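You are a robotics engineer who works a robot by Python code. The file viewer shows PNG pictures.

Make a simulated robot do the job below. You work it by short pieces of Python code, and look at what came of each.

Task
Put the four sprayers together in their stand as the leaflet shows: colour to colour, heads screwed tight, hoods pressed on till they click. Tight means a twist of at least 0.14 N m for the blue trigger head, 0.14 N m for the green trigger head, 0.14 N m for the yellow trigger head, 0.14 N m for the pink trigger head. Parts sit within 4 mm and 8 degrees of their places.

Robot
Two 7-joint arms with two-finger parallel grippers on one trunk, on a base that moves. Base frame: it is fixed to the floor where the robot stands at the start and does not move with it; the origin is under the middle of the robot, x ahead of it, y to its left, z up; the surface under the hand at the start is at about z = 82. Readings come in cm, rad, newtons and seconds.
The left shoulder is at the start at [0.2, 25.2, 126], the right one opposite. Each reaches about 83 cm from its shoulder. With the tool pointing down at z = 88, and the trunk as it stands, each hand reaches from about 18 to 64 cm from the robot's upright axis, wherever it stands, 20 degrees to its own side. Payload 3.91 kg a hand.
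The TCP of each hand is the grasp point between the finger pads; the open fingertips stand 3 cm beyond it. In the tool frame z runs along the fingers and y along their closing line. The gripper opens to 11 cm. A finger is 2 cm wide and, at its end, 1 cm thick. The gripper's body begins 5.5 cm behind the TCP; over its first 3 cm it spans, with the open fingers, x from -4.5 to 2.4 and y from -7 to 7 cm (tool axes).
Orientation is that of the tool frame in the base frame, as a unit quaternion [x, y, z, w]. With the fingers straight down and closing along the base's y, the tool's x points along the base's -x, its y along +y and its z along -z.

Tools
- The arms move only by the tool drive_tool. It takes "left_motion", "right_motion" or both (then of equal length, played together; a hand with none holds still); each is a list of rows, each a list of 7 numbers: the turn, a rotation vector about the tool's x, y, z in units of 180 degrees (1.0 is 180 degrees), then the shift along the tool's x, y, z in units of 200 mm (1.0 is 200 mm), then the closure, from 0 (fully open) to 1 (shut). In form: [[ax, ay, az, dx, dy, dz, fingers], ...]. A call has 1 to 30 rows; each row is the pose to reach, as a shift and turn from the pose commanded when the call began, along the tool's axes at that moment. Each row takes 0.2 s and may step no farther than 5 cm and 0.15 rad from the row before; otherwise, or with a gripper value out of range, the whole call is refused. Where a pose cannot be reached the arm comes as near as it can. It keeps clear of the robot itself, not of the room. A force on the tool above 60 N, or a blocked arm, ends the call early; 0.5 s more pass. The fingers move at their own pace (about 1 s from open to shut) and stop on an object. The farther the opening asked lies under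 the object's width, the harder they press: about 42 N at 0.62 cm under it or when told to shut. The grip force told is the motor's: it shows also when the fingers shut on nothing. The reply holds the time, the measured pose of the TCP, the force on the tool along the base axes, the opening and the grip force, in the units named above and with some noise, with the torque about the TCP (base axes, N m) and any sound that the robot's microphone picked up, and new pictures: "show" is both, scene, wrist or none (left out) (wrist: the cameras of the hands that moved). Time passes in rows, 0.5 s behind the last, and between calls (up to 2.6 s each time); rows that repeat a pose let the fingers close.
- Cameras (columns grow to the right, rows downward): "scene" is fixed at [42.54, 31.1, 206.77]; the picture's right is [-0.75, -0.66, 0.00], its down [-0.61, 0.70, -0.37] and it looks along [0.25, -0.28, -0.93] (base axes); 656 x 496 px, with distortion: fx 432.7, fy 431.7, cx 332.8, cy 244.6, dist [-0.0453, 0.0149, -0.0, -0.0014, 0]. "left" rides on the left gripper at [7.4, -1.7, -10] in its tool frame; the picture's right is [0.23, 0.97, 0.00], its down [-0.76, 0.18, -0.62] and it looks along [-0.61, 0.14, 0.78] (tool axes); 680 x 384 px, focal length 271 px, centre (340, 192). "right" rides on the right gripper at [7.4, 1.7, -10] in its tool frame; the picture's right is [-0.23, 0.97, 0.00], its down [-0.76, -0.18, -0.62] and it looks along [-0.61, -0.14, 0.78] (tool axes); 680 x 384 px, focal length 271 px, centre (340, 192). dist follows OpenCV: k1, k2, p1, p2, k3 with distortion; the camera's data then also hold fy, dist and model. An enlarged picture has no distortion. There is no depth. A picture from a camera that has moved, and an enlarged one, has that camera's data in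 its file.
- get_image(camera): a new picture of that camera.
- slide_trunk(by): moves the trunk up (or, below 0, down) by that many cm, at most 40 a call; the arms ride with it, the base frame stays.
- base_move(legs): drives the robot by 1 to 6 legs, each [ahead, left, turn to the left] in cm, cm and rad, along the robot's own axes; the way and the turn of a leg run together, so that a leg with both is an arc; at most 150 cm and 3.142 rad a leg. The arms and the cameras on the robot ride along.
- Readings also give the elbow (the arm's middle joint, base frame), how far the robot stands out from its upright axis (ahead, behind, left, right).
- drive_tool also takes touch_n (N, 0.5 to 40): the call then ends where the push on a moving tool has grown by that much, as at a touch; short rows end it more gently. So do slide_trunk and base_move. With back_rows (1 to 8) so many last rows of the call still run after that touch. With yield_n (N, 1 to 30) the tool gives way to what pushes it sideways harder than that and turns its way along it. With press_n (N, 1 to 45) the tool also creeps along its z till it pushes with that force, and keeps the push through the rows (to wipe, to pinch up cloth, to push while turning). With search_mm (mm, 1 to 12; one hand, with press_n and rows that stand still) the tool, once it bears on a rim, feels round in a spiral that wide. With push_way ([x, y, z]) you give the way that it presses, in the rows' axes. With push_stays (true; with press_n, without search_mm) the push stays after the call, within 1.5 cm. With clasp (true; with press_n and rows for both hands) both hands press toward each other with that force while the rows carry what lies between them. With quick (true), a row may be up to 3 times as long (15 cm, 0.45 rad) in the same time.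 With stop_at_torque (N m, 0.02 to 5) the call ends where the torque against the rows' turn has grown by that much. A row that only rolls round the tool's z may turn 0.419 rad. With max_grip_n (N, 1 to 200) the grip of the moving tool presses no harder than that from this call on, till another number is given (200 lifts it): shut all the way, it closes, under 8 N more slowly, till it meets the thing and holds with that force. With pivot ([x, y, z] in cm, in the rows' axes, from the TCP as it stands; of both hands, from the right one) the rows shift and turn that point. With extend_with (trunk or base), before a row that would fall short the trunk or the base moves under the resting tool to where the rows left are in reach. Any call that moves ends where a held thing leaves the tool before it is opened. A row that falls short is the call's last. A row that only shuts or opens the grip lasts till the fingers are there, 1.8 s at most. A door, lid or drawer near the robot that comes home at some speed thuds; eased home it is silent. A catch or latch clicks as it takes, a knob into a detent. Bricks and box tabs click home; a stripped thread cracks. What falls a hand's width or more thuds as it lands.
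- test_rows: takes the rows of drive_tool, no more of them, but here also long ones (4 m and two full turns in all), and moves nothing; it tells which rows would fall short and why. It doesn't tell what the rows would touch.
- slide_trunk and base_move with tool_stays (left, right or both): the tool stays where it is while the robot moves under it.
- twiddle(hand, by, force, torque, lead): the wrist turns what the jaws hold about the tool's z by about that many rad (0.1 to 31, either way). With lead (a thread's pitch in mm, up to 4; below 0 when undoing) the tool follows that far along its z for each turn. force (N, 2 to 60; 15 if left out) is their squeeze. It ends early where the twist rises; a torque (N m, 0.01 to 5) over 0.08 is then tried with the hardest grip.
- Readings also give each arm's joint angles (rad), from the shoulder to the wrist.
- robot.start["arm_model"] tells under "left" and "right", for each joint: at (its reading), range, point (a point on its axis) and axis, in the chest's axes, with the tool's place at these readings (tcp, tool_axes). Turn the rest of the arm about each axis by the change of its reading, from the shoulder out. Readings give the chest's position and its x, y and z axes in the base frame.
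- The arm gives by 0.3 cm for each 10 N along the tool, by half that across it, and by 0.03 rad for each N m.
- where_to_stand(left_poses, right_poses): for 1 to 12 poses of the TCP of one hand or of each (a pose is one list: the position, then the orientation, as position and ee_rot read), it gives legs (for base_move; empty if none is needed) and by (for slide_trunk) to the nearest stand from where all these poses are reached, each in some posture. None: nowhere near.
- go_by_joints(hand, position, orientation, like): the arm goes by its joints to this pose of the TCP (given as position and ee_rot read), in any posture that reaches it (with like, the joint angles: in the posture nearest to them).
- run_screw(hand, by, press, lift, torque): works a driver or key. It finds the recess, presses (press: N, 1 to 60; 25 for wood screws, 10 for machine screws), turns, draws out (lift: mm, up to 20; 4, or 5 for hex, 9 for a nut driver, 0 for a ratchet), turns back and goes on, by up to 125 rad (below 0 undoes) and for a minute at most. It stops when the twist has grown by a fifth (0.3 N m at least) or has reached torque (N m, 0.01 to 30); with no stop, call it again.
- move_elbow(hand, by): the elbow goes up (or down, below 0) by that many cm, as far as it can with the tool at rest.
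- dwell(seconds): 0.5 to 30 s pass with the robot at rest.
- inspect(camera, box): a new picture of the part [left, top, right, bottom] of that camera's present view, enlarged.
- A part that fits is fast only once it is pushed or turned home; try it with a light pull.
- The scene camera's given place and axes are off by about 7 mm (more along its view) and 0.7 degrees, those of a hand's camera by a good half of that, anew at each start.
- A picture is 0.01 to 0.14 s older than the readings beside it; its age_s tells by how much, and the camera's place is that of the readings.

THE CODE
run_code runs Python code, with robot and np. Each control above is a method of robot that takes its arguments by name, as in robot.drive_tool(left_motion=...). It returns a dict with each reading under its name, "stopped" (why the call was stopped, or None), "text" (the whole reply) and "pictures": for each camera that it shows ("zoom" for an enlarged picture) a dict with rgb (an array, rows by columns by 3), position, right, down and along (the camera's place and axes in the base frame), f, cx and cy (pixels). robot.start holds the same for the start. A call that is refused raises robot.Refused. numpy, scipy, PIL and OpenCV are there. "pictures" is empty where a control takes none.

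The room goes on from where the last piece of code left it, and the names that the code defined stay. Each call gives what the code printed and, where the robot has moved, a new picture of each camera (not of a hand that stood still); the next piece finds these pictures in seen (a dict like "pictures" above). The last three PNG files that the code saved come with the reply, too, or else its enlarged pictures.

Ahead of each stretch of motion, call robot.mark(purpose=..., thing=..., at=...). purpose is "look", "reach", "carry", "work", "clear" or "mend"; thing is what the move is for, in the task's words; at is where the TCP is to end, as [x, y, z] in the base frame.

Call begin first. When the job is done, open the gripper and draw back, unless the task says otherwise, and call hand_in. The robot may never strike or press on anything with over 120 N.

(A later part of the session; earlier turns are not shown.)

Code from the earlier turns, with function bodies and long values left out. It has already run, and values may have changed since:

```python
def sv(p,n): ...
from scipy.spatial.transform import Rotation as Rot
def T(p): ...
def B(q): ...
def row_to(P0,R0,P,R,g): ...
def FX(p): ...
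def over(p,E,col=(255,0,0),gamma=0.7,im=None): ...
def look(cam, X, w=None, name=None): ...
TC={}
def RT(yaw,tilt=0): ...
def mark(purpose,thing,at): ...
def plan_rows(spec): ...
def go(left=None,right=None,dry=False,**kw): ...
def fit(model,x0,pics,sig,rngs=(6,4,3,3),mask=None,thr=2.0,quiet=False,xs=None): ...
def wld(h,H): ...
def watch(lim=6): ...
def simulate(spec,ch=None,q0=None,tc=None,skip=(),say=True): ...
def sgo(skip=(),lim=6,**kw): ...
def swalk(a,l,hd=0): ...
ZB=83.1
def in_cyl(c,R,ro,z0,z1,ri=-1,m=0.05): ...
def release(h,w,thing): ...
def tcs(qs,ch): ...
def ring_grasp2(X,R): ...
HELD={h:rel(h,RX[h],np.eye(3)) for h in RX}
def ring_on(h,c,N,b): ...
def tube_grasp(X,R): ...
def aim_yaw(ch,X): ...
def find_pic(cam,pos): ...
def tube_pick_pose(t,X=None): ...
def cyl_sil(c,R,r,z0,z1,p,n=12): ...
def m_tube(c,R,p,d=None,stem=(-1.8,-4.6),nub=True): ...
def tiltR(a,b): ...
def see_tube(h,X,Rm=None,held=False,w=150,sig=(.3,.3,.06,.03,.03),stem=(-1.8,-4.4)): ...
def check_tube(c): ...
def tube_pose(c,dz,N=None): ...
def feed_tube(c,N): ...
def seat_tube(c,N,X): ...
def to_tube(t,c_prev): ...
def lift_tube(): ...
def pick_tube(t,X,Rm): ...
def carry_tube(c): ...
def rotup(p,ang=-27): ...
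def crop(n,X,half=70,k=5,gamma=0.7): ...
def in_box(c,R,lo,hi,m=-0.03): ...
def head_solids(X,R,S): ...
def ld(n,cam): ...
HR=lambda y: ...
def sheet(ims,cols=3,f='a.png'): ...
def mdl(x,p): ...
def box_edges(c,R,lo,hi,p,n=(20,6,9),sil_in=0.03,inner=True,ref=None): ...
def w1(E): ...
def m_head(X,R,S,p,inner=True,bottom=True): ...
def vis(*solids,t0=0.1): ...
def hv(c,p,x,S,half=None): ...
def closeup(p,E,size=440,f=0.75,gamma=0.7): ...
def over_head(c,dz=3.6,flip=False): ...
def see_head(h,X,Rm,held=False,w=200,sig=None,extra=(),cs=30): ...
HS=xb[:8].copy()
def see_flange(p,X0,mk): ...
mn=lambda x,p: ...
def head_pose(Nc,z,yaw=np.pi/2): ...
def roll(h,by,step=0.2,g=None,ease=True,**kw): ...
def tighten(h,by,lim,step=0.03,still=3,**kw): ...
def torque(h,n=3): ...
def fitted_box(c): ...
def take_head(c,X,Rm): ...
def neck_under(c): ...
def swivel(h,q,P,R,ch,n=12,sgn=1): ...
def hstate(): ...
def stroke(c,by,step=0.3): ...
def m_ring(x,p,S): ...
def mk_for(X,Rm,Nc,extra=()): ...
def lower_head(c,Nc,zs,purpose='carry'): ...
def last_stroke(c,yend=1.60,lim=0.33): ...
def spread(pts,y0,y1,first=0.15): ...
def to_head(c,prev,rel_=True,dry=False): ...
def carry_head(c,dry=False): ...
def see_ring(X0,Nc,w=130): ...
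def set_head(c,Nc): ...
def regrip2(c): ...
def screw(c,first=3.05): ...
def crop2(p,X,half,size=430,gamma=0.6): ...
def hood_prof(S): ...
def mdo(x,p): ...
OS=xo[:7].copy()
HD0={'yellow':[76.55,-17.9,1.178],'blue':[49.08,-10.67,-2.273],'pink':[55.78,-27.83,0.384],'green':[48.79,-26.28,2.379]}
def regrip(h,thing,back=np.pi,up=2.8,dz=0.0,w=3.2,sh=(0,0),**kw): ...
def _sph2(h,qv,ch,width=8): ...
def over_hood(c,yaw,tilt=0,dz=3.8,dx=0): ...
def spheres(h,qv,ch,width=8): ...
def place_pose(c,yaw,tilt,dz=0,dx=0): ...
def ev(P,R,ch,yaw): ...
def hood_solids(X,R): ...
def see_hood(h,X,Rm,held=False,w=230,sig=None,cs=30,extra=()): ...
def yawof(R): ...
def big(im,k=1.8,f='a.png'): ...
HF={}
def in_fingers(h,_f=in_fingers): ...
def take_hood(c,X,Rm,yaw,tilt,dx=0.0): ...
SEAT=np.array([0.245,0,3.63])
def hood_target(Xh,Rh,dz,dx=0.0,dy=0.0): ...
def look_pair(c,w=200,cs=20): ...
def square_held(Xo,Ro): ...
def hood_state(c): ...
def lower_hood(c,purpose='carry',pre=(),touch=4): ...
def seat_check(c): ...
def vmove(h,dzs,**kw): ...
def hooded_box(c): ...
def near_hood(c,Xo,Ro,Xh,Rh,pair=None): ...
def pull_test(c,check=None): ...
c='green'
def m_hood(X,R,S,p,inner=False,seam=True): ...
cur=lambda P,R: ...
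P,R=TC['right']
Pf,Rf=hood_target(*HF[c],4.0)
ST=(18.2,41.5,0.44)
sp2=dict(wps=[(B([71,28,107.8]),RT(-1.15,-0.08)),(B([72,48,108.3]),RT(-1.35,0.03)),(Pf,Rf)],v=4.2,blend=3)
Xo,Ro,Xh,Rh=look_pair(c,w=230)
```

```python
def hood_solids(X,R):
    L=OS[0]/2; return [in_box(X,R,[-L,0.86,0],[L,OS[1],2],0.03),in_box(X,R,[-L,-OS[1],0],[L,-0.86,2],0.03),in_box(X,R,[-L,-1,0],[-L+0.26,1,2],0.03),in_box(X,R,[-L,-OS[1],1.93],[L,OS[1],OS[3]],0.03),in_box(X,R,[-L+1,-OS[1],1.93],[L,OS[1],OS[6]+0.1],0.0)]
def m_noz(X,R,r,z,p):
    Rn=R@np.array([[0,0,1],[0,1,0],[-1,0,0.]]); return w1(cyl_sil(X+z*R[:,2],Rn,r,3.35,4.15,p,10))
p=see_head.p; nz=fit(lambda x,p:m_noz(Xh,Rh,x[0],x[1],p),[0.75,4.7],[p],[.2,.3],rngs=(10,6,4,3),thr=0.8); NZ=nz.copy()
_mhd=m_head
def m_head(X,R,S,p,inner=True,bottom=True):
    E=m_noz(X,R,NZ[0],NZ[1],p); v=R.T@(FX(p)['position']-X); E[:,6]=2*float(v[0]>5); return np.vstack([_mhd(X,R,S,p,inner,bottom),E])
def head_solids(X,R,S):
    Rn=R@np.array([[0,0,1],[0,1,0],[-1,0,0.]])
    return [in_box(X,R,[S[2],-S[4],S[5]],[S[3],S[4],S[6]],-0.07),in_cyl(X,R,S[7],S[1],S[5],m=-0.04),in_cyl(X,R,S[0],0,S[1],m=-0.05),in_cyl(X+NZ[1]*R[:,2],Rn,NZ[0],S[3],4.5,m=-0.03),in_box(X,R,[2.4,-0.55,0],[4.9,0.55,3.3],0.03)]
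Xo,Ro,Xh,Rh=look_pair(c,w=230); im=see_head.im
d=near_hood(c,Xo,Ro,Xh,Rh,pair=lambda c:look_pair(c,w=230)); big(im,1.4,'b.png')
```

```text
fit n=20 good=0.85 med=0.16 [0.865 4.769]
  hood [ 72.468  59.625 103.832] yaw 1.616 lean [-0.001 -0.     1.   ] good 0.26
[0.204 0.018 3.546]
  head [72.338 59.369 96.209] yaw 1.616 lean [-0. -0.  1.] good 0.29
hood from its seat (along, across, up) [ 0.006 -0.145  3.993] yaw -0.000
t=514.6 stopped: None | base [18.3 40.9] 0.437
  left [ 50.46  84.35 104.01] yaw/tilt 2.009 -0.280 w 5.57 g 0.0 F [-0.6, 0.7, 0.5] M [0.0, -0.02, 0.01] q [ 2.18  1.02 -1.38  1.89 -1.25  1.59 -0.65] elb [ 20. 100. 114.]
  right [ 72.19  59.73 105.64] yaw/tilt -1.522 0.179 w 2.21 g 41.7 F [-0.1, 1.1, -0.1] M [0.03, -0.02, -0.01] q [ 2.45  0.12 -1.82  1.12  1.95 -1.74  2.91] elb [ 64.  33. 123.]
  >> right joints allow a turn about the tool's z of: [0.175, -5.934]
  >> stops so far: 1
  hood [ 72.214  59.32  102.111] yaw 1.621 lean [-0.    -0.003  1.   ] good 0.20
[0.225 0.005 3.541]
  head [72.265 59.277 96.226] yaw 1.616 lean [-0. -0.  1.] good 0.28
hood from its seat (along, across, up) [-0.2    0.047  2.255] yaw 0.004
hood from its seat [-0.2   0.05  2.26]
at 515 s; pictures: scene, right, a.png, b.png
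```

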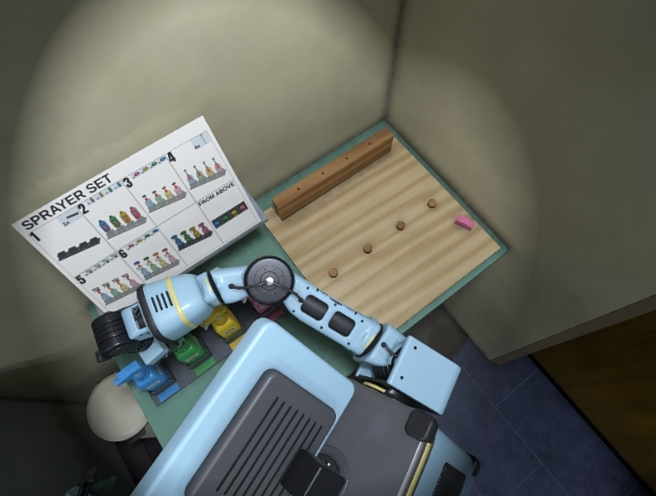

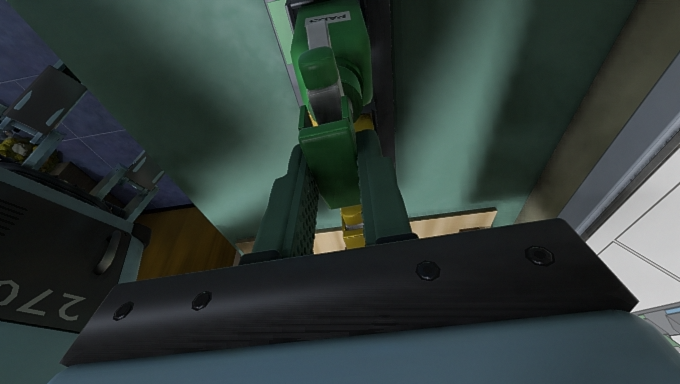

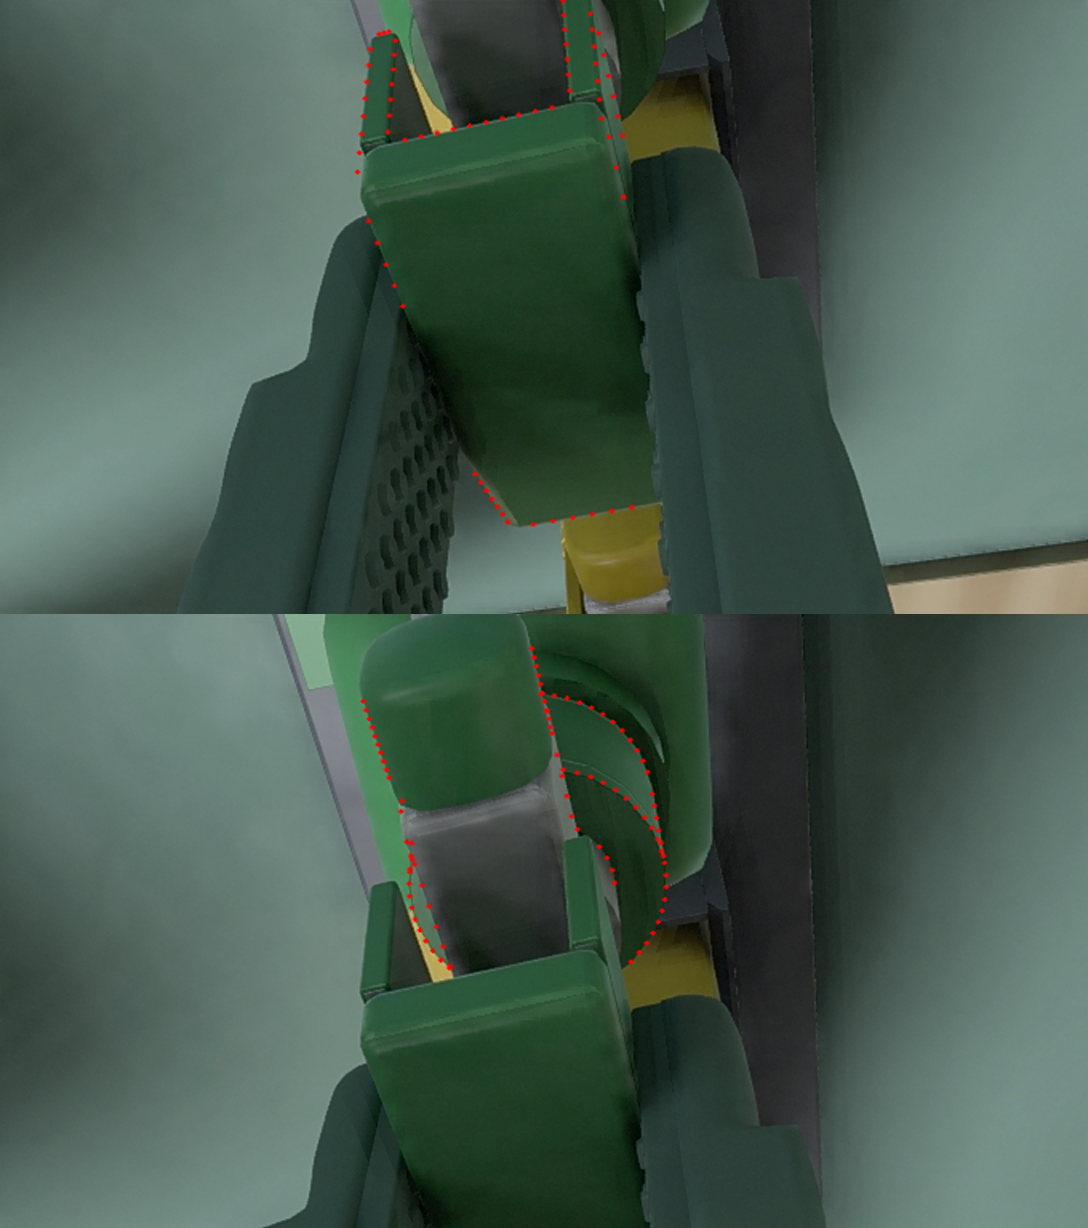

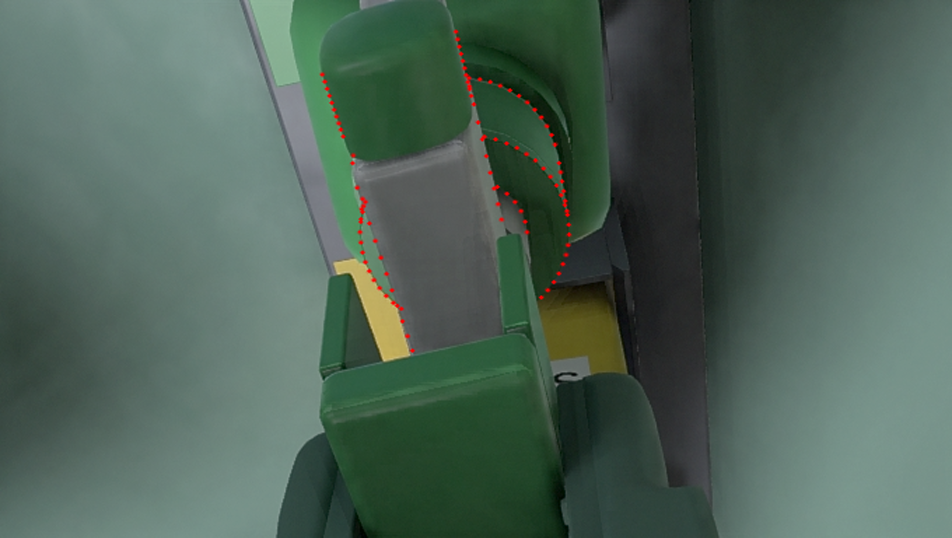

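```python
d=lower_hood(c); r=robot.dwell(seconds=0.8); print(r['right_mean force'])
def seat_check(c):
    Xo,Ro=wld('right',HELD['right']); Xo,Ro=see_hood('right',Xo,Ro,held=True,cs=6,sig=[.2,.2,.1,.01,.01,.01])
    Rh=Ro; Xh0=Xo-Rh@SEAT; p=look('right',Xh0+[0,0,2.5],230); mk=vis(in_fingers('right'),*hood_solids(Xo,Ro),*head_solids(Xh0,Rh,HS))
    f=lambda x,p:m_head(Xh0+Rh@x,Rh,HS,p,inner=False)
    x=fit(f,[0,0,0],[p],[.02,.1,.4],rngs=(10,6,4,3),mask=mk,thr=0.8); E=f(x,p); seat_check.im=over(p,E[mk(p,E,None)]); print('head z %.2f, hood above its seat %.2f'%((Xh0+Rh@x)[2],-x[2])); return x
if d[2]<0.6: seat_check(c); big(seat_check.im,1.6,'b.png')
```

```text
hood from its seat [-0.2   0.05  2.26]
t=518.1 stopped: stopped in row 15 (right hand): the force on the tool changed by as much as was asked; the commanded pose now lies on the row's line, as far along as the tool got | base [18.3 40.9] 0.437
  left [ 50.45  84.34 104.  ] yaw/tilt 2.009 -0.280 w 5.57 g 0.0 F [0.6, 0.8, 0.0] M [0.01, -0.03, 0.01] q [ 2.18  1.02 -1.38  1.89 -1.25  1.59 -0.65] elb [ 20. 100. 114.]
  right [ 72.31  59.96 103.55] yaw/tilt -1.523 0.179 w 2.21 g 42.5 F [0.6, -0.5, 0.3] M [0.01, -0.03, -0.01] q [ 2.41  0.12 -1.82  1.14  1.93 -1.71  2.92] elb [ 64.  34. 122.]
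  >> right joints allow a turn about the tool's z of: [0.349, -5.934]
  >> heard: snap
  >> stops so far: 1
  >> stopped in row 15 (right hand): the force on the tool changed by as much as was asked; the commanded pose now lies on the row's line, as far along as the tool got
hood from its seat [ 0.03 -0.08  0.17]
[0.16, 0.25, 0.59]
  hood [ 72.357  59.558 100.046] yaw 1.619 lean [ 0.001 -0.006  1.   ] good 0.28
  fit n=42 good=0.11 med=0.53 [ 0.001  0.009 -0.23 ]
head z 96.18, hood above its seat 0.23
at 519 s; pictures: scene, right, b.png
```

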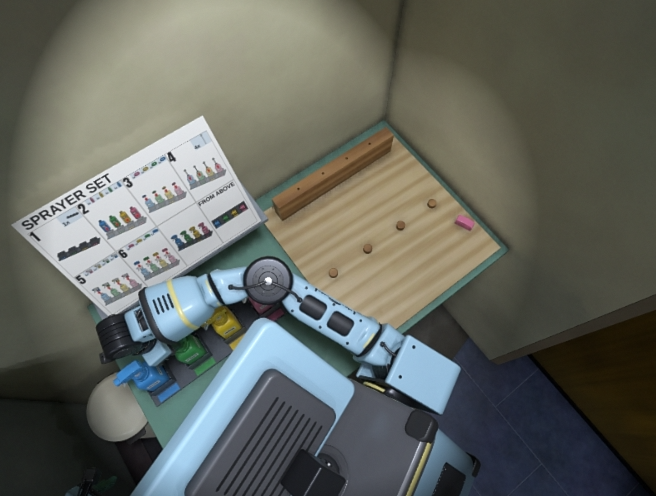

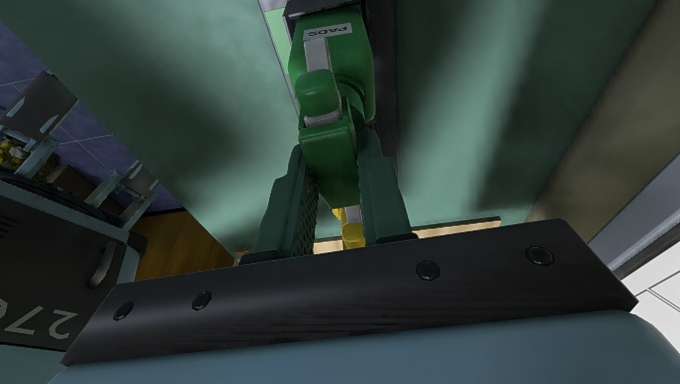

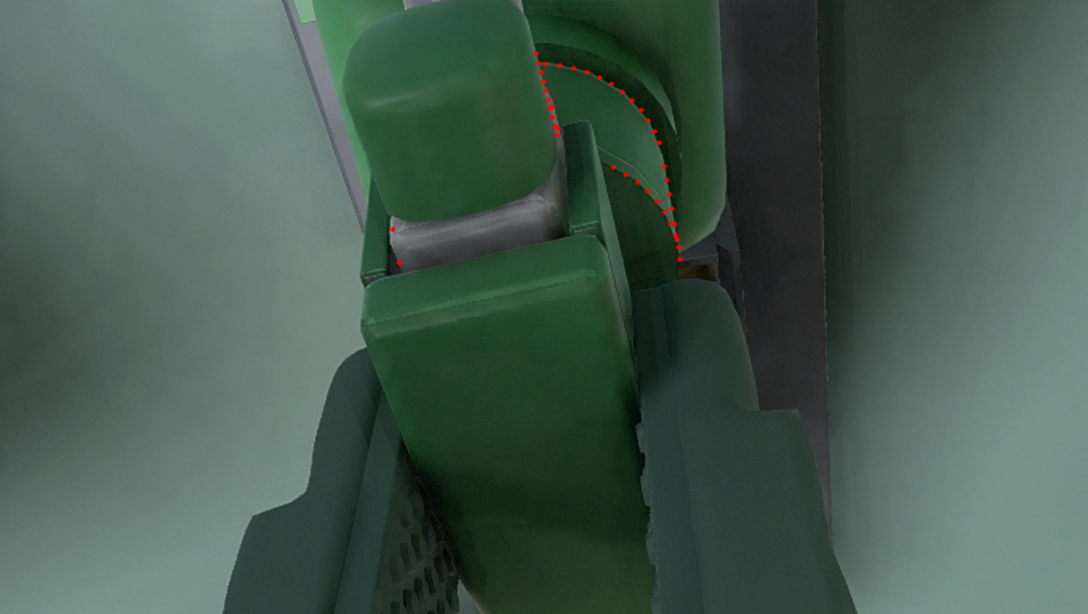

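```python
def pull_test(c,z0):
    mark('work',c+' hood',TC['right'][0]); r=vmove('right',[0.18,0.35,0.35,0.35,0.35,0.35]); print('pull',r['right_mean force']); x=seat_check(c); fz=r['right_mean force'][2]
    assert abs(x[2]-z0)<0.1 and fz<-0.3, 'hood may be loose'
    r=vmove('right',[-0.2,-0.4,-0.58,-0.58,-0.58]); print('press',r['right_mean force'])
pull_test(c,-0.23); big(seat_check.im,1.4,'b.png')
```

```text
t=520.2 stopped: None | base [18.3 40.9] 0.437
  left [ 50.46  84.35 104.01] yaw/tilt 2.009 -0.280 w 5.57 g 0.1 F [0.8, -0.3, 0.0] M [-0.02, -0.02, -0.01] q [ 2.18  1.02 -1.38  1.89 -1.25  1.59 -0.65] elb [ 20. 100. 114.]
  right [ 72.42  59.93 103.86] yaw/tilt -1.523 0.178 w 2.21 g 42.1 F [0.0, 0.0, -0.4] M [0.06, -0.02, 0.03] q [ 2.42  0.12 -1.82  1.13  1.93 -1.71  2.92] elb [ 65.  33. 122.]
  >> right joints allow a turn about the tool's z of: [0.349, -5.934]
  >> stops so far: 1
pull [-0.31, 0.35, -0.86]
  hood [ 72.456  59.546 100.355] yaw 1.619 lean [-0.002 -0.007  1.   ] good 0.26
  fit n=42 good=0.10 med=0.48 [ 0.001  0.012 -0.225]
head z 96.50, hood above its seat 0.23
t=521.3 stopped: None | base [18.3 40.9] 0.437
  left [ 50.44  84.34 104.01] yaw/tilt 2.009 -0.280 w 5.57 g 0.0 F [0.5, -0.2, -0.5] M [0.01, 0.01, 0.02] q [ 2.18  1.02 -1.38  1.89 -1.25  1.59 -0.65] elb [ 20. 100. 114.]
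  right [ 72.32  59.91 103.57] yaw/tilt -1.524 0.180 w 2.21 g 41.6 F [0.1, 0.1, 4.7] M [-0.05, 0.01, -0.02] q [ 2.41  0.12 -1.82  1.14  1.92 -1.71  2.92] elb [ 64.  34. 122.]
  >> right joints allow a turn about the tool's z of: [0.349, -5.934]
  >> stops so far: 1
press [0.08, -0.33, 4.55]
at 521 s; pictures: scene, b.png
```

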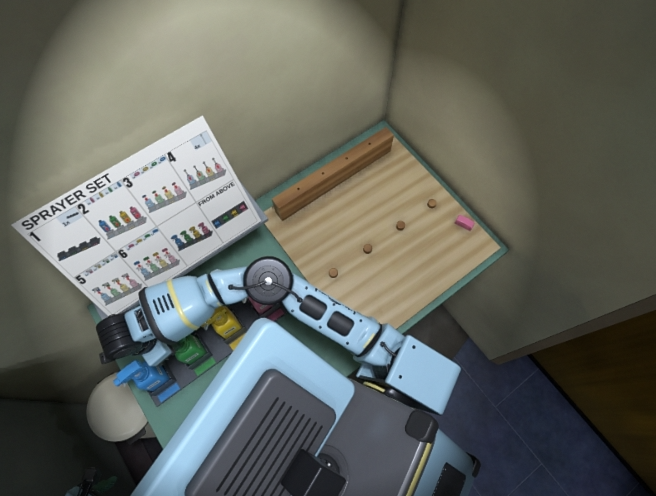

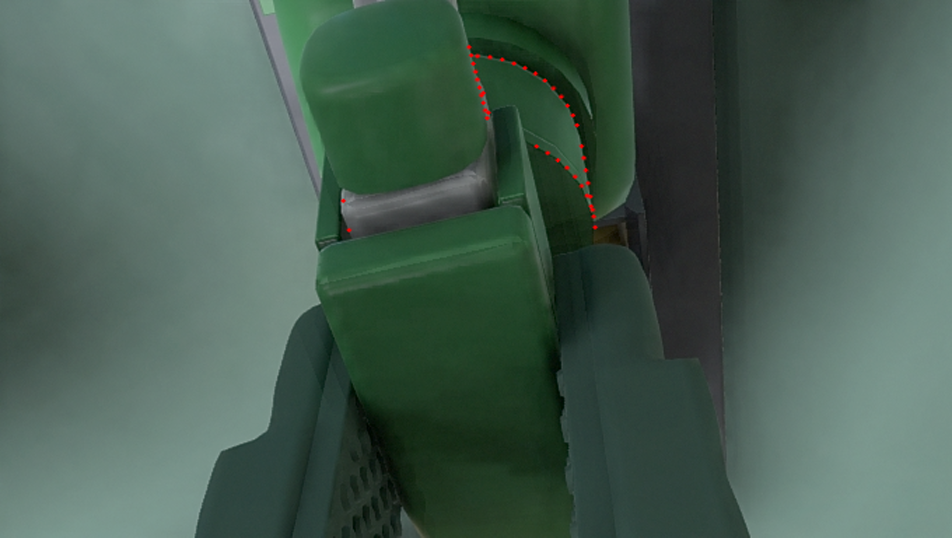

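```python
hooded_box('green'); release('right',3.8,'green hood')
P,R=TC['right']; c='pink'; TL=0.33; Pp,Rp=over_hood(c,0.384-np.pi,TL,dx=1.0)
sp=dict(wps=[(P+[0,0,4.6],RT(-1.46,0.12)),(B([71,30,107.3]),RT(-1.25,-0.05)),(B([67,3,97]),RT(-1.85,0.1)),(Pp+B([1.5,5,3]),RT(-2.65,TL)),(Pp+B([0,0.3,1.2]),Rp),(Pp,Rp)],v=3.9,w=0.14,blend=1.8)
qs=simulate({'right':sp},skip=('green_n',)); print(robot.test_rows(**plan_rows({'right':sp}))['text'])
Pg,Rg_=over_hood(c,0.384-np.pi,TL,0,1.0); simulate({'right':dict(wps=[(Pg,Rg_)])},q0=qs,tc={'right':(Pp,Rp)},skip=('table','o_pink'))
cs_=np.array([[x_,y_,z_] for x_ in (-2.5,2.5) for y_ in (-5.7,5.7) for z_ in (-5.5,-10)]); print('body l min',min(T(Pg+Rg_@v)[1] for v in cs_))
Pf,Rf=place_pose(c,1.638-np.pi,TL,4,1.0)
sp2=dict(wps=[(Pp+B([0,0.5,1]),Rp),(B([66,3,97]),RT(-1.85,0.15)),(B([71,25,107.3]),RT(-1.45,0.2)),(Pf,Rf)],v=4.2,blend=3)
simulate({'right':sp2},q0=qs,tc={'right':(Pg,Rg_)},skip=('table','o_pink'))
m=plan_rows({'right':sp}); m['right_motion']=m['right_motion'][::3]+[m['right_motion'][-1]]+[[float(v) for v in row_to(P,R,a_,b_,1.0)] for a_,b_ in sp2['wps']+[place_pose(c,1.638-np.pi,TL,z,1.0) for z in (2,-0.3)]]; print(robot.test_rows(**m)['text'])
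```

```text
t=522.3 stopped: None | base [18.3 40.9] 0.437
  left [ 50.46  84.35 104.01] yaw/tilt 2.009 -0.280 w 5.57 g 0.0 F [-0.5, 0.5, 0.8] M [0.03, -0.02, -0.01] q [ 2.18  1.02 -1.38  1.89 -1.25  1.59 -0.65] elb [ 20. 100. 114.]
  right [ 72.33  59.9  103.58] yaw/tilt -1.524 0.179 w 3.76 g 0.0 F [-0.4, 1.1, 0.6] M [0.0, -0.01, 0.02] q [ 2.41  0.13 -1.82  1.14  1.93 -1.71  2.92] elb [ 64.  34. 122.]
  >> right joints allow a turn about the tool's z of: [0.349, -5.934]
  >> stops so far: 1
BAD rows 27 arm-arm (17.1, 0) ik 0.0 joint (0.0, 'r6') | arm {'right': (1.8, 'rightwall:15', 26)} | fingers {'right': (1.5, 'o_pink:5', 26)} {'right': [2.34, 2.11, -1.71, 1.33, 1.19, -1.87, 2.38]}
every row is in reach
OK  rows 3 arm-arm (49.6, 0) ik 0.0 joint (0.16, 'r6') | arm {'right': (1.8, 'rightwall:15', 0)} | fingers {'right': (3.4, 'rightwall:5', 0)} {'right': [2.38, 2.11, -1.83, 1.31, 1.2, -1.78, 2.4]}
body l min -32.594427693923286
BAD rows 20 arm-arm (32.3, 19) ik 0.0 joint (0.02, 'r6') | arm {'right': (1.9, 'rightwall:15', 0)} | fingers {'right': (2.4, 'pink_n:5', 17)} {'right': [2.47, 0.7, -1.68, 1.74, 1.84, -1.99, 2.97]}
every row is in reach
at 522 s; pictures: scene, right
```

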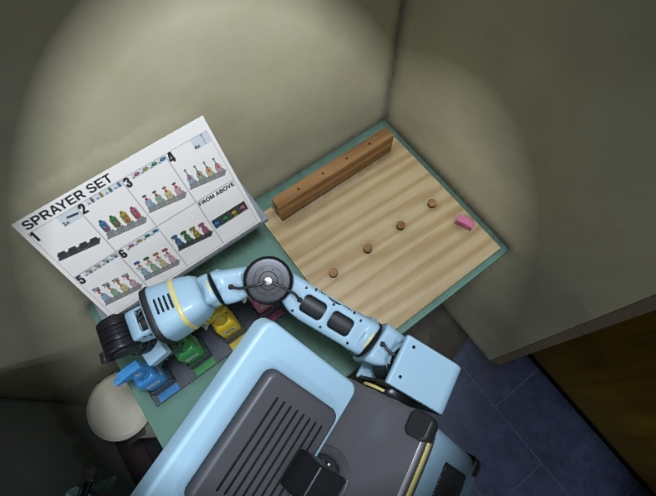

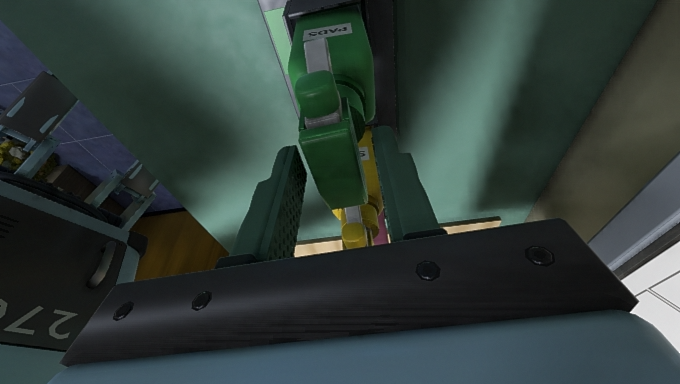

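```python
sp['wps'][-2]=(Pp+B([0,1.0,1.2]),Rp); sp['wps'][-1]=(Pp+B([0,0.4,0]),Rp); sp['v']=3.6
mark('reach','pink hood',Pg); go(right=sp); watch()
Xo,Ro=see_hood('right',B([*HD0[c][:2],ZB]),HR(HD0[c][2])); big(see_hood.im,1.6); sv(look('scene',B([60,-28,97]),110),'b.png')
```

```text
t=528.5 stopped: None | base [18.3 40.9] 0.437
  left [ 50.47  84.35 104.  ] yaw/tilt 2.009 -0.280 w 5.57 g 0.0 F [-0.7, 0.5, -0.1] M [0.0, 0.01, -0.02] q [ 2.18  1.02 -1.39  1.89 -1.25  1.59 -0.65] elb [ 20. 100. 114.]
  right [ 57.36 -26.51  90.4 ] yaw/tilt -2.759 0.330 w 3.76 g 0.1 F [-0.2, -0.4, -0.2] M [0.0, -0.02, 0.01] q [ 1.84  2.1  -1.62  1.36  1.53 -1.6   2.46] elb [ 35. -12. 115.]
  >> right joints allow a turn about the tool's z of: [0.524, -5.411]
  >> stops so far: 1
  hood [ 55.724 -27.749  83.169] yaw 0.395 lean [0.    0.001 1.   ] good 0.39
at 529 s; pictures: scene, right, a.png, b.png
```

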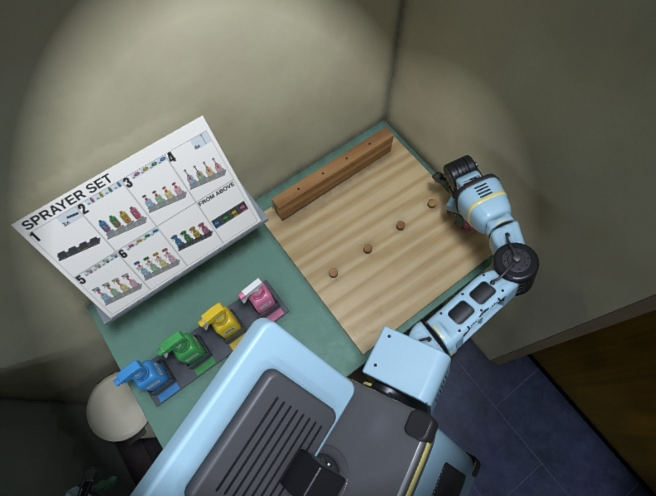

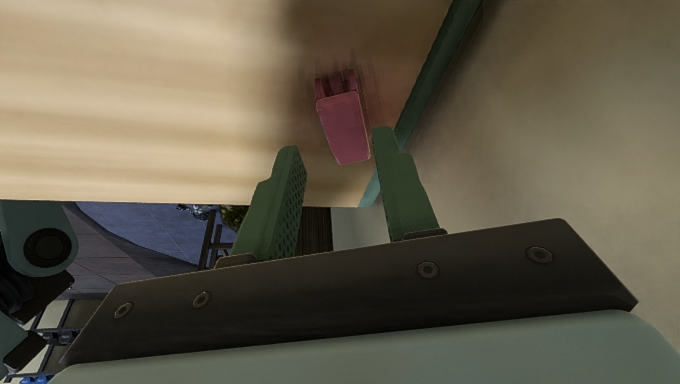

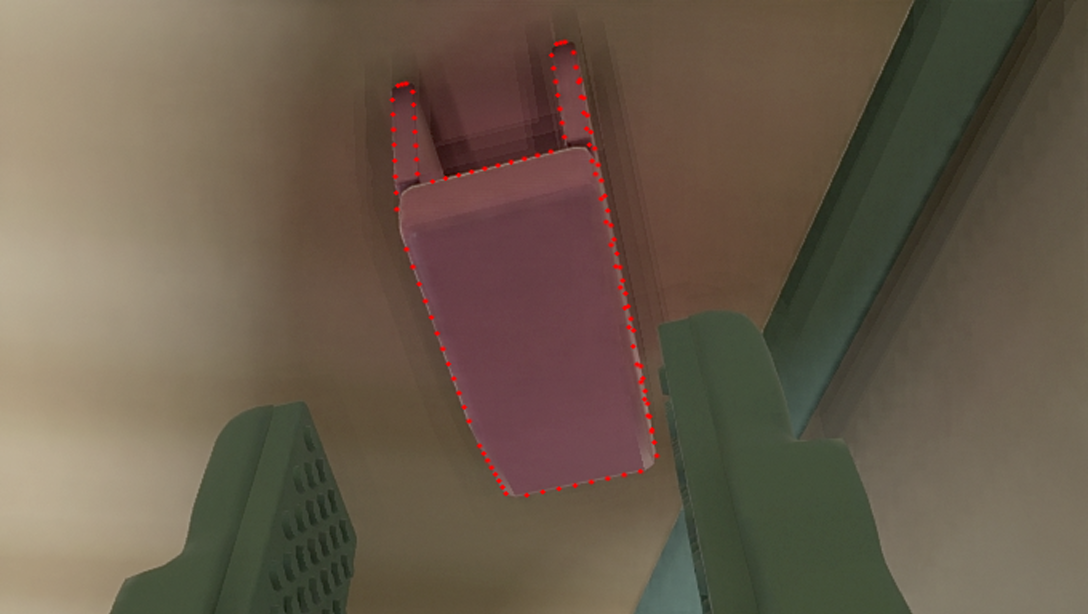

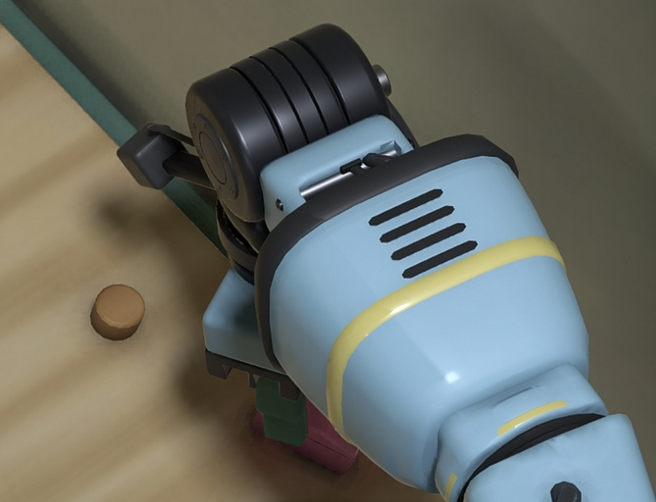

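```python
take_hood(c,Xo,Ro,yawof(Ro)-0.005-np.pi,TL,1.0); square_held(*wld('right',HELD['right']))
P,R=TC['right']; Pf,Rf=hood_target(*HF[c],4.0)
sp2=dict(wps=[(P+B([0,1.0,4.5]),R),(B([66,3,97]),RT(-1.85,0.15)),(B([71,25,107.6]),RT(-1.45,0.2)),(Pf,Rf)],v=4.0,blend=3)
simulate({'right':sp2},skip=('table',))
mark('carry','pink hood',Pf-[0,0,4]); go(right=sp2); watch()
Xo,Ro,Xh,Rh=look_pair(c,w=230)
```

```text
t=529.9 stopped: None | base [18.3 40.9] 0.437
  left [ 50.46  84.34 104.  ] yaw/tilt 2.009 -0.280 w 5.57 g 0.1 F [-0.4, -0.2, 0.4] M [-0.02, 0.01, 0.0] q [ 2.18  1.02 -1.39  1.89 -1.25  1.59 -0.66] elb [ 20. 100. 114.]
  right [ 57.62 -27.08  86.79] yaw/tilt -2.750 0.328 w 3.76 g 0.2 F [-0.5, -0.5, -1.3] M [0.02, 0.01, 0.0] q [ 1.89  2.06 -1.75  1.32  1.52 -1.52  2.45] elb [ 37. -12. 113.]
  >> right joints allow a turn about the tool's z of: [0.524, -5.411]
  >> stops so far: 1
t=530.5 stopped: None | base [18.3 40.9] 0.437
  left [ 50.46  84.35 104.01] yaw/tilt 2.009 -0.280 w 5.57 g 0.0 F [0.2, 0.2, -0.3] M [-0.01, -0.01, 0.04] q [ 2.18  1.02 -1.39  1.89 -1.25  1.59 -0.66] elb [ 20. 100. 114.]
  right [ 57.59 -27.2   86.82] yaw/tilt -2.750 0.328 w 2.21 g 42.1 F [0.2, -0.7, 0.5] M [0.04, -0.02, 0.01] q [ 1.89  2.06 -1.75  1.32  1.52 -1.52  2.45] elb [ 37. -12. 113.]
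  >> right joints allow a turn about the tool's z of: [0.524, -5.411]
  >> stops so far: 1
  hood [ 55.571 -27.999  83.184] yaw 0.399 lean [0.006 0.004 1.   ] good 0.23
[-0.881 -0.04   4.146]
BAD rows 21 arm-arm (32.2, 20) ik 0.0 joint (0.01, 'r6') | arm {'right': (1.9, 'rightwall:15', 0)} | fingers {'right': (2.5, 'pink_n:5', 18)} {'right': [2.46, 0.71, -1.68, 1.75, 1.84, -1.98, 2.97]}
t=535.6 stopped: None | base [18.3 40.9] 0.437
  left [ 50.48  84.34 104.01] yaw/tilt 2.009 -0.280 w 5.57 g 0.1 F [-0.1, 0.7, 0.7] M [-0.02, 0.0, 0.01] q [ 2.17  1.02 -1.38  1.89 -1.25  1.6  -0.65] elb [ 20. 100. 114.]
  right [ 72.55  38.52 107.5 ] yaw/tilt -1.503 0.316 w 2.21 g 41.6 F [-0.2, -0.2, 0.5] M [-0.01, 0.02, 0.0] q [ 2.65  0.67 -1.93  1.74  1.94 -1.83  2.9 ] elb [ 65.  14. 126.]
  >> right joints allow a turn about the tool's z of: [0.175, -5.934]
  >> stops so far: 1
  hood [ 72.667  36.443 103.866] yaw 1.642 lean [ 0.004 -0.006  1.   ] good 0.17
[-0.847 -0.019  4.102]
  head [72.409 36.085 96.214] yaw 1.636 lean [-0. -0.  1.] good 0.35
hood from its seat (along, across, up) [ 0.099 -0.281  4.021] yaw 0.006
at 536 s; pictures: scene, right, a.png
```

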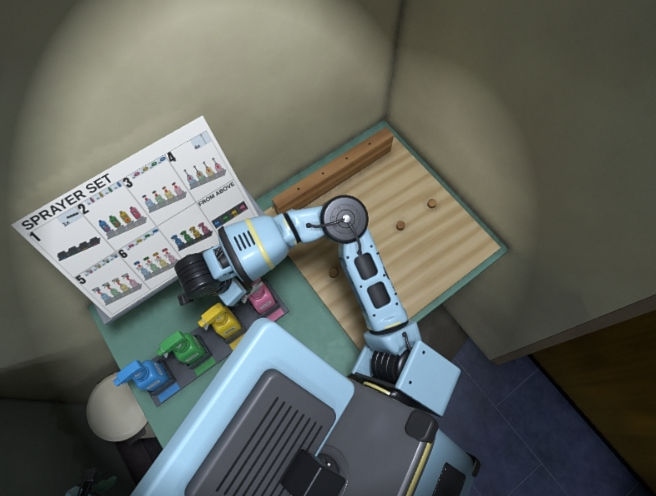

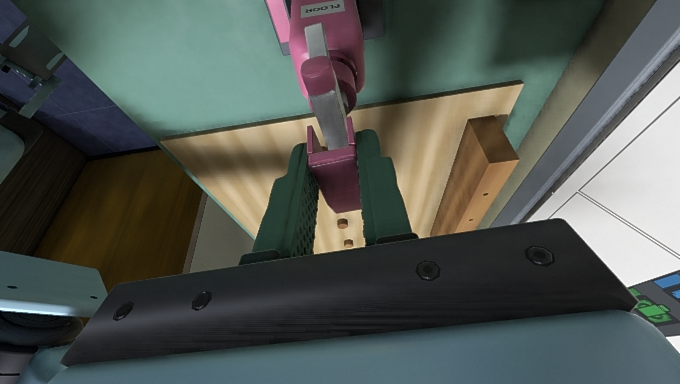

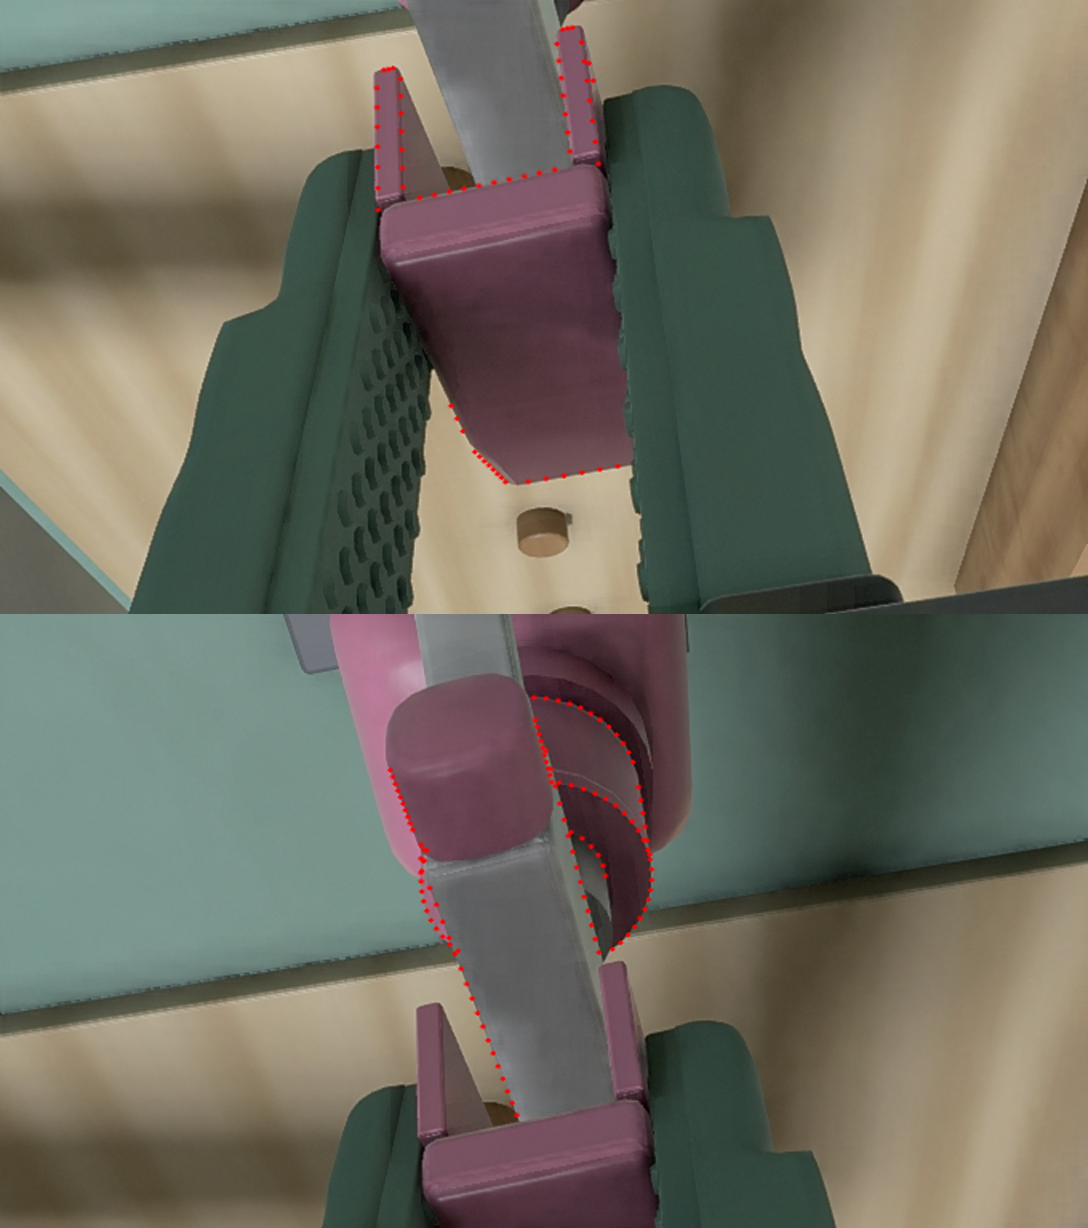

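```python
def near_hood(c,Xo,Ro,Xh,Rh,pair=None):
    square_held(Xo,Ro); HF[c]=(Xh,HR((yawof(Rh)+yawof(HF[c][1]))/2))
    mark('carry',c+' hood',hood_target(*HF[c],0)[0]); go(right=dict(wps=[hood_target(*HF[c],2.3,-0.15)],v=0.8)); watch()
    Xo,Ro,Xh,Rh=(pair or look_pair)(c); square_held(Xo,Ro); HF[c]=(Xh,HF[c][1]); return hood_state(c)
d=near_hood(c,Xo,Ro,Xh,Rh,pair=lambda c:look_pair(c,w=230)); assert abs(d[1])<0.12 and abs(d[0]+0.15)<0.25
d=lower_hood(c); r=robot.dwell(seconds=0.8); print(r['right_mean force'])
if d[2]<0.6: x_=seat_check(c); big(seat_check.im,1.4,'b.png')
```

```text
t=536.9 stopped: None | base [18.3 40.9] 0.437
  left [ 50.46  84.35 104.01] yaw/tilt 2.009 -0.280 w 5.57 g 0.0 F [-0.2, -0.4, 0.2] M [0.01, -0.01, -0.02] q [ 2.17  1.02 -1.38  1.89 -1.25  1.6  -0.65] elb [ 20. 100. 114.]
  right [ 72.26  38.21 105.82] yaw/tilt -1.504 0.325 w 2.21 g 41.9 F [0.9, -1.2, -0.9] M [0.0, -0.01, 0.0] q [ 2.62  0.68 -1.94  1.77  1.92 -1.81  2.92] elb [ 65.  14. 125.]
  >> right joints allow a turn about the tool's z of: [0.175, -5.934]
  >> stops so far: 1
  hood [ 72.39   36.139 102.23 ] yaw 1.643 lean [0.002 0.003 1.   ] good 0.21
[-0.821 -0.014  4.064]
  head [72.369 36.091 96.219] yaw 1.635 lean [ 0. -0.  1.] good 0.32
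hood from its seat (along, across, up) [-0.198 -0.023  2.381] yaw 0.008
hood from its seat [-0.2  -0.04  2.38]
hood from its seat [-0.2  -0.04  2.38]
t=540.5 stopped: stopped in row 16 (right hand): the force on the tool changed by as much as was asked; the commanded pose now lies on the row's line, as far along as the tool got | base [18.3 40.9] 0.437
  left [ 50.46  84.33 104.01] yaw/tilt 2.009 -0.280 w 5.57 g 0.1 F [0.3, -0.6, 0.1] M [-0.01, 0.0, -0.02] q [ 2.17  1.02 -1.38  1.89 -1.25  1.6  -0.65] elb [ 20. 100. 114.]
  right [ 72.31  38.46 103.52] yaw/tilt -1.502 0.331 w 2.21 g 41.6 F [0.4, -0.4, -0.8] M [-0.18, -0.05, 0.02] q [ 2.58  0.68 -1.96  1.79  1.88 -1.77  2.95] elb [ 65.  14. 124.]
  >> right joints allow a turn about the tool's z of: [0.0, -5.934]
  >> heard: snap
  >> stops so far: 1
  >> stopped in row 16 (right hand): the force on the tool changed by as much as was asked; the commanded pose now lies on the row's line, as far along as the tool got
hood from its seat [ 0.02 -0.1   0.09]
[-0.09, -2.35, 0.1]
  hood [72.305 36.187 99.946] yaw 1.640 lean [-0.003  0.002  1.   ] good 0.20
  fit n=37 good=0.08 med=0.81 [ 0.    -0.045 -0.277]
head z 96.04, hood above its seat 0.28
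at 541 s; pictures: scene, right, a.png, b.png
```

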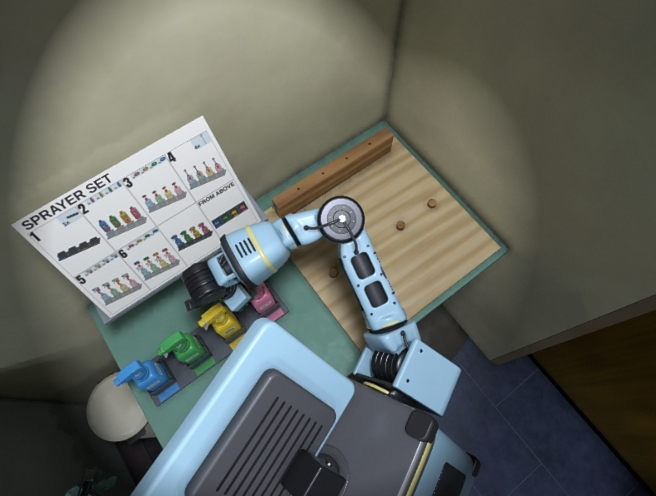

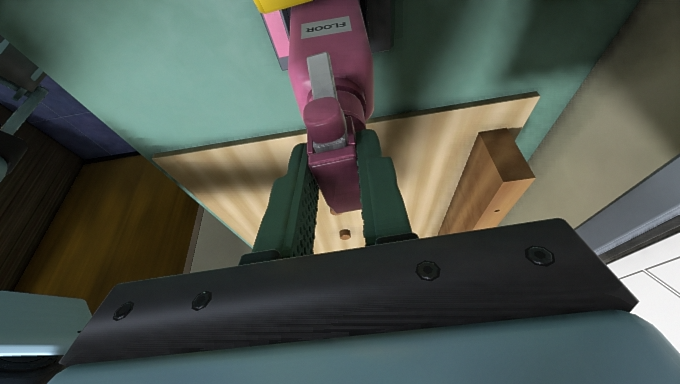

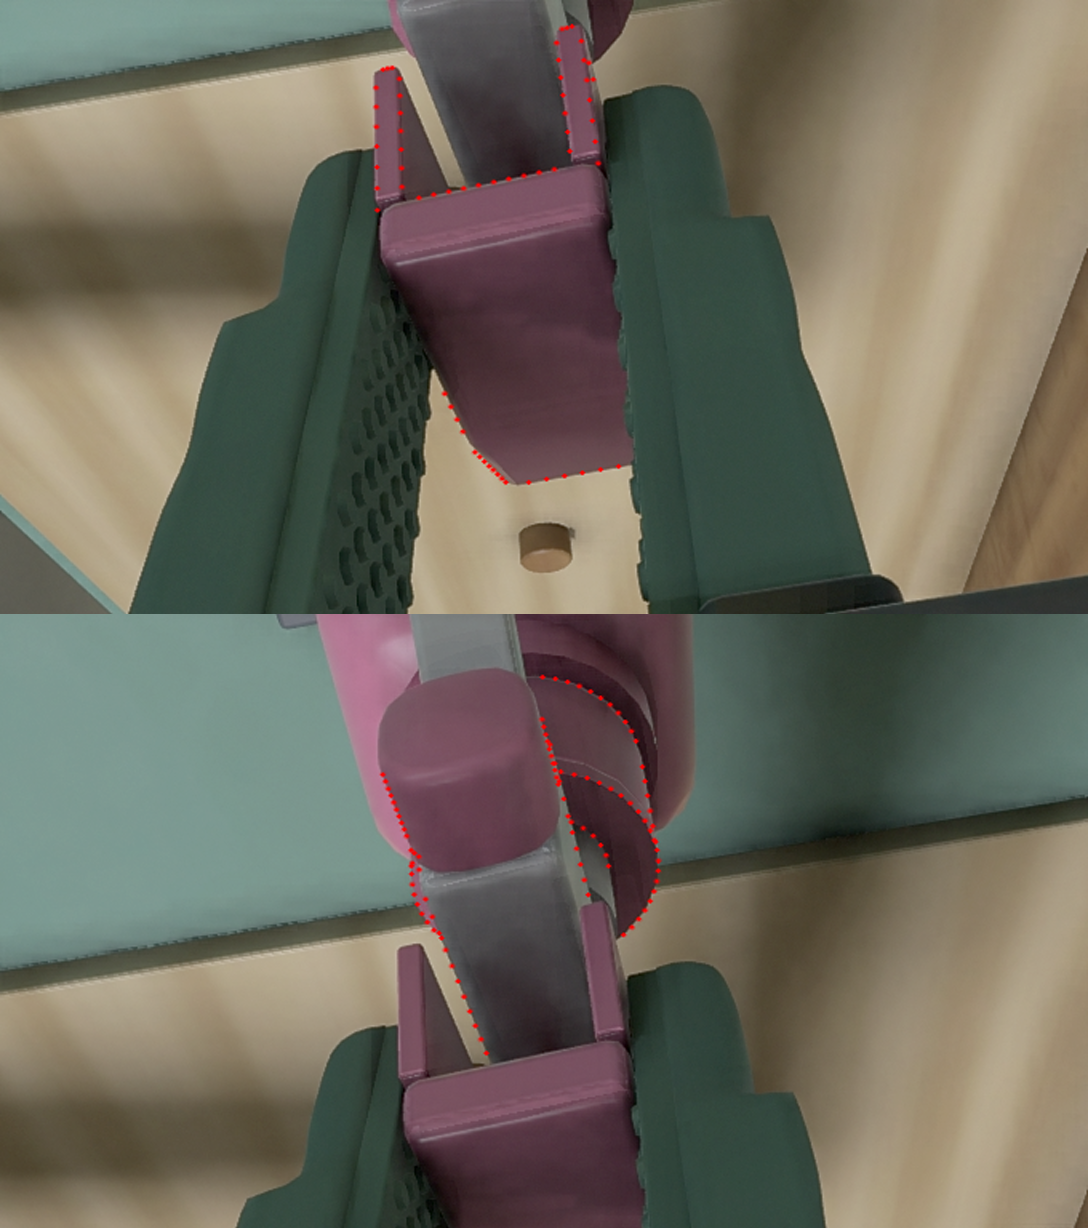

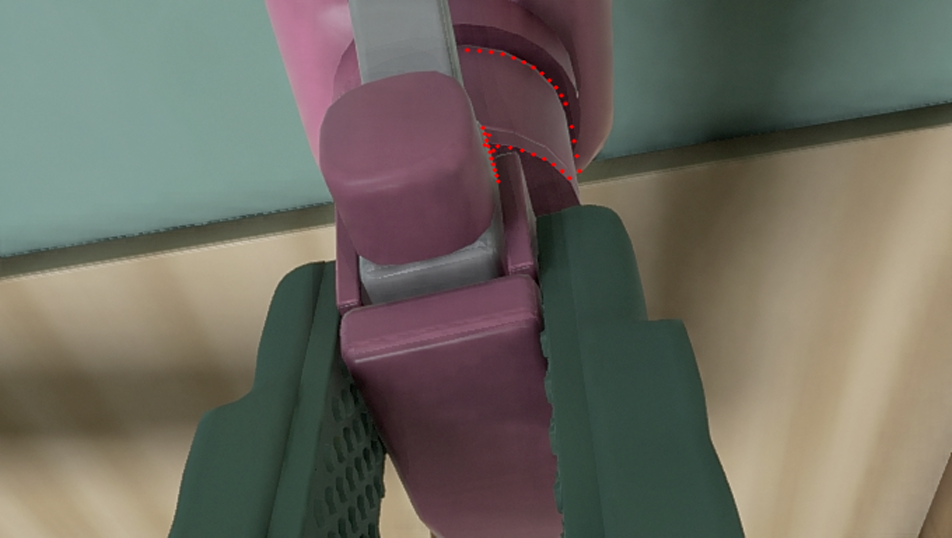

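```python
pull_test(c,x_[2]); big(seat_check.im,1.4,'b.png')
```

```text
t=542.6 stopped: None | base [18.3 40.9] 0.437
  left [ 50.48  84.33 104.01] yaw/tilt 2.009 -0.280 w 5.57 g 0.0 F [0.4, 0.2, -0.4] M [-0.03, -0.02, 0.04] q [ 2.17  1.02 -1.38  1.89 -1.25  1.6  -0.65] elb [ 20. 100. 114.]
  right [ 72.33  38.41 103.82] yaw/tilt -1.508 0.329 w 2.21 g 42.0 F [-0.2, -1.9, -0.7] M [-0.42, -0.03, 0.09] q [ 2.59  0.68 -1.95  1.79  1.88 -1.78  2.95] elb [ 65.  15. 124.]
  >> right joints allow a turn about the tool's z of: [0.0, -5.934]
  >> stops so far: 1
pull [0.12, -2.35, -1.14]
  hood [ 72.467  36.29  100.248] yaw 1.638 lean [-0.003  0.001  1.   ] good 0.19
  fit n=39 good=0.07 med=0.81 [ 0.    -0.034 -0.301]
head z 96.32, hood above its seat 0.30
t=543.8 stopped: None | base [18.3 40.9] 0.437
  left [ 50.45  84.33 104.02] yaw/tilt 2.009 -0.280 w 5.57 g 0.1 F [0.4, -0.2, -0.5] M [0.04, 0.01, 0.02] q [ 2.17  1.02 -1.38  1.89 -1.25  1.6  -0.65] elb [ 20. 100. 114.]
  right [ 72.15  38.29 103.55] yaw/tilt -1.511 0.331 w 2.21 g 42.0 F [0.5, -3.6, 3.7] M [-0.44, -0.04, 0.07] q [ 2.58  0.69 -1.95  1.8   1.88 -1.77  2.96] elb [ 65.  14. 124.]
  >> right joints allow a turn about the tool's z of: [0.0, -5.934]
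  >> stops so far: 1
press [0.35, -2.79, 2.9]
at 544 s; pictures: scene, b.png
```

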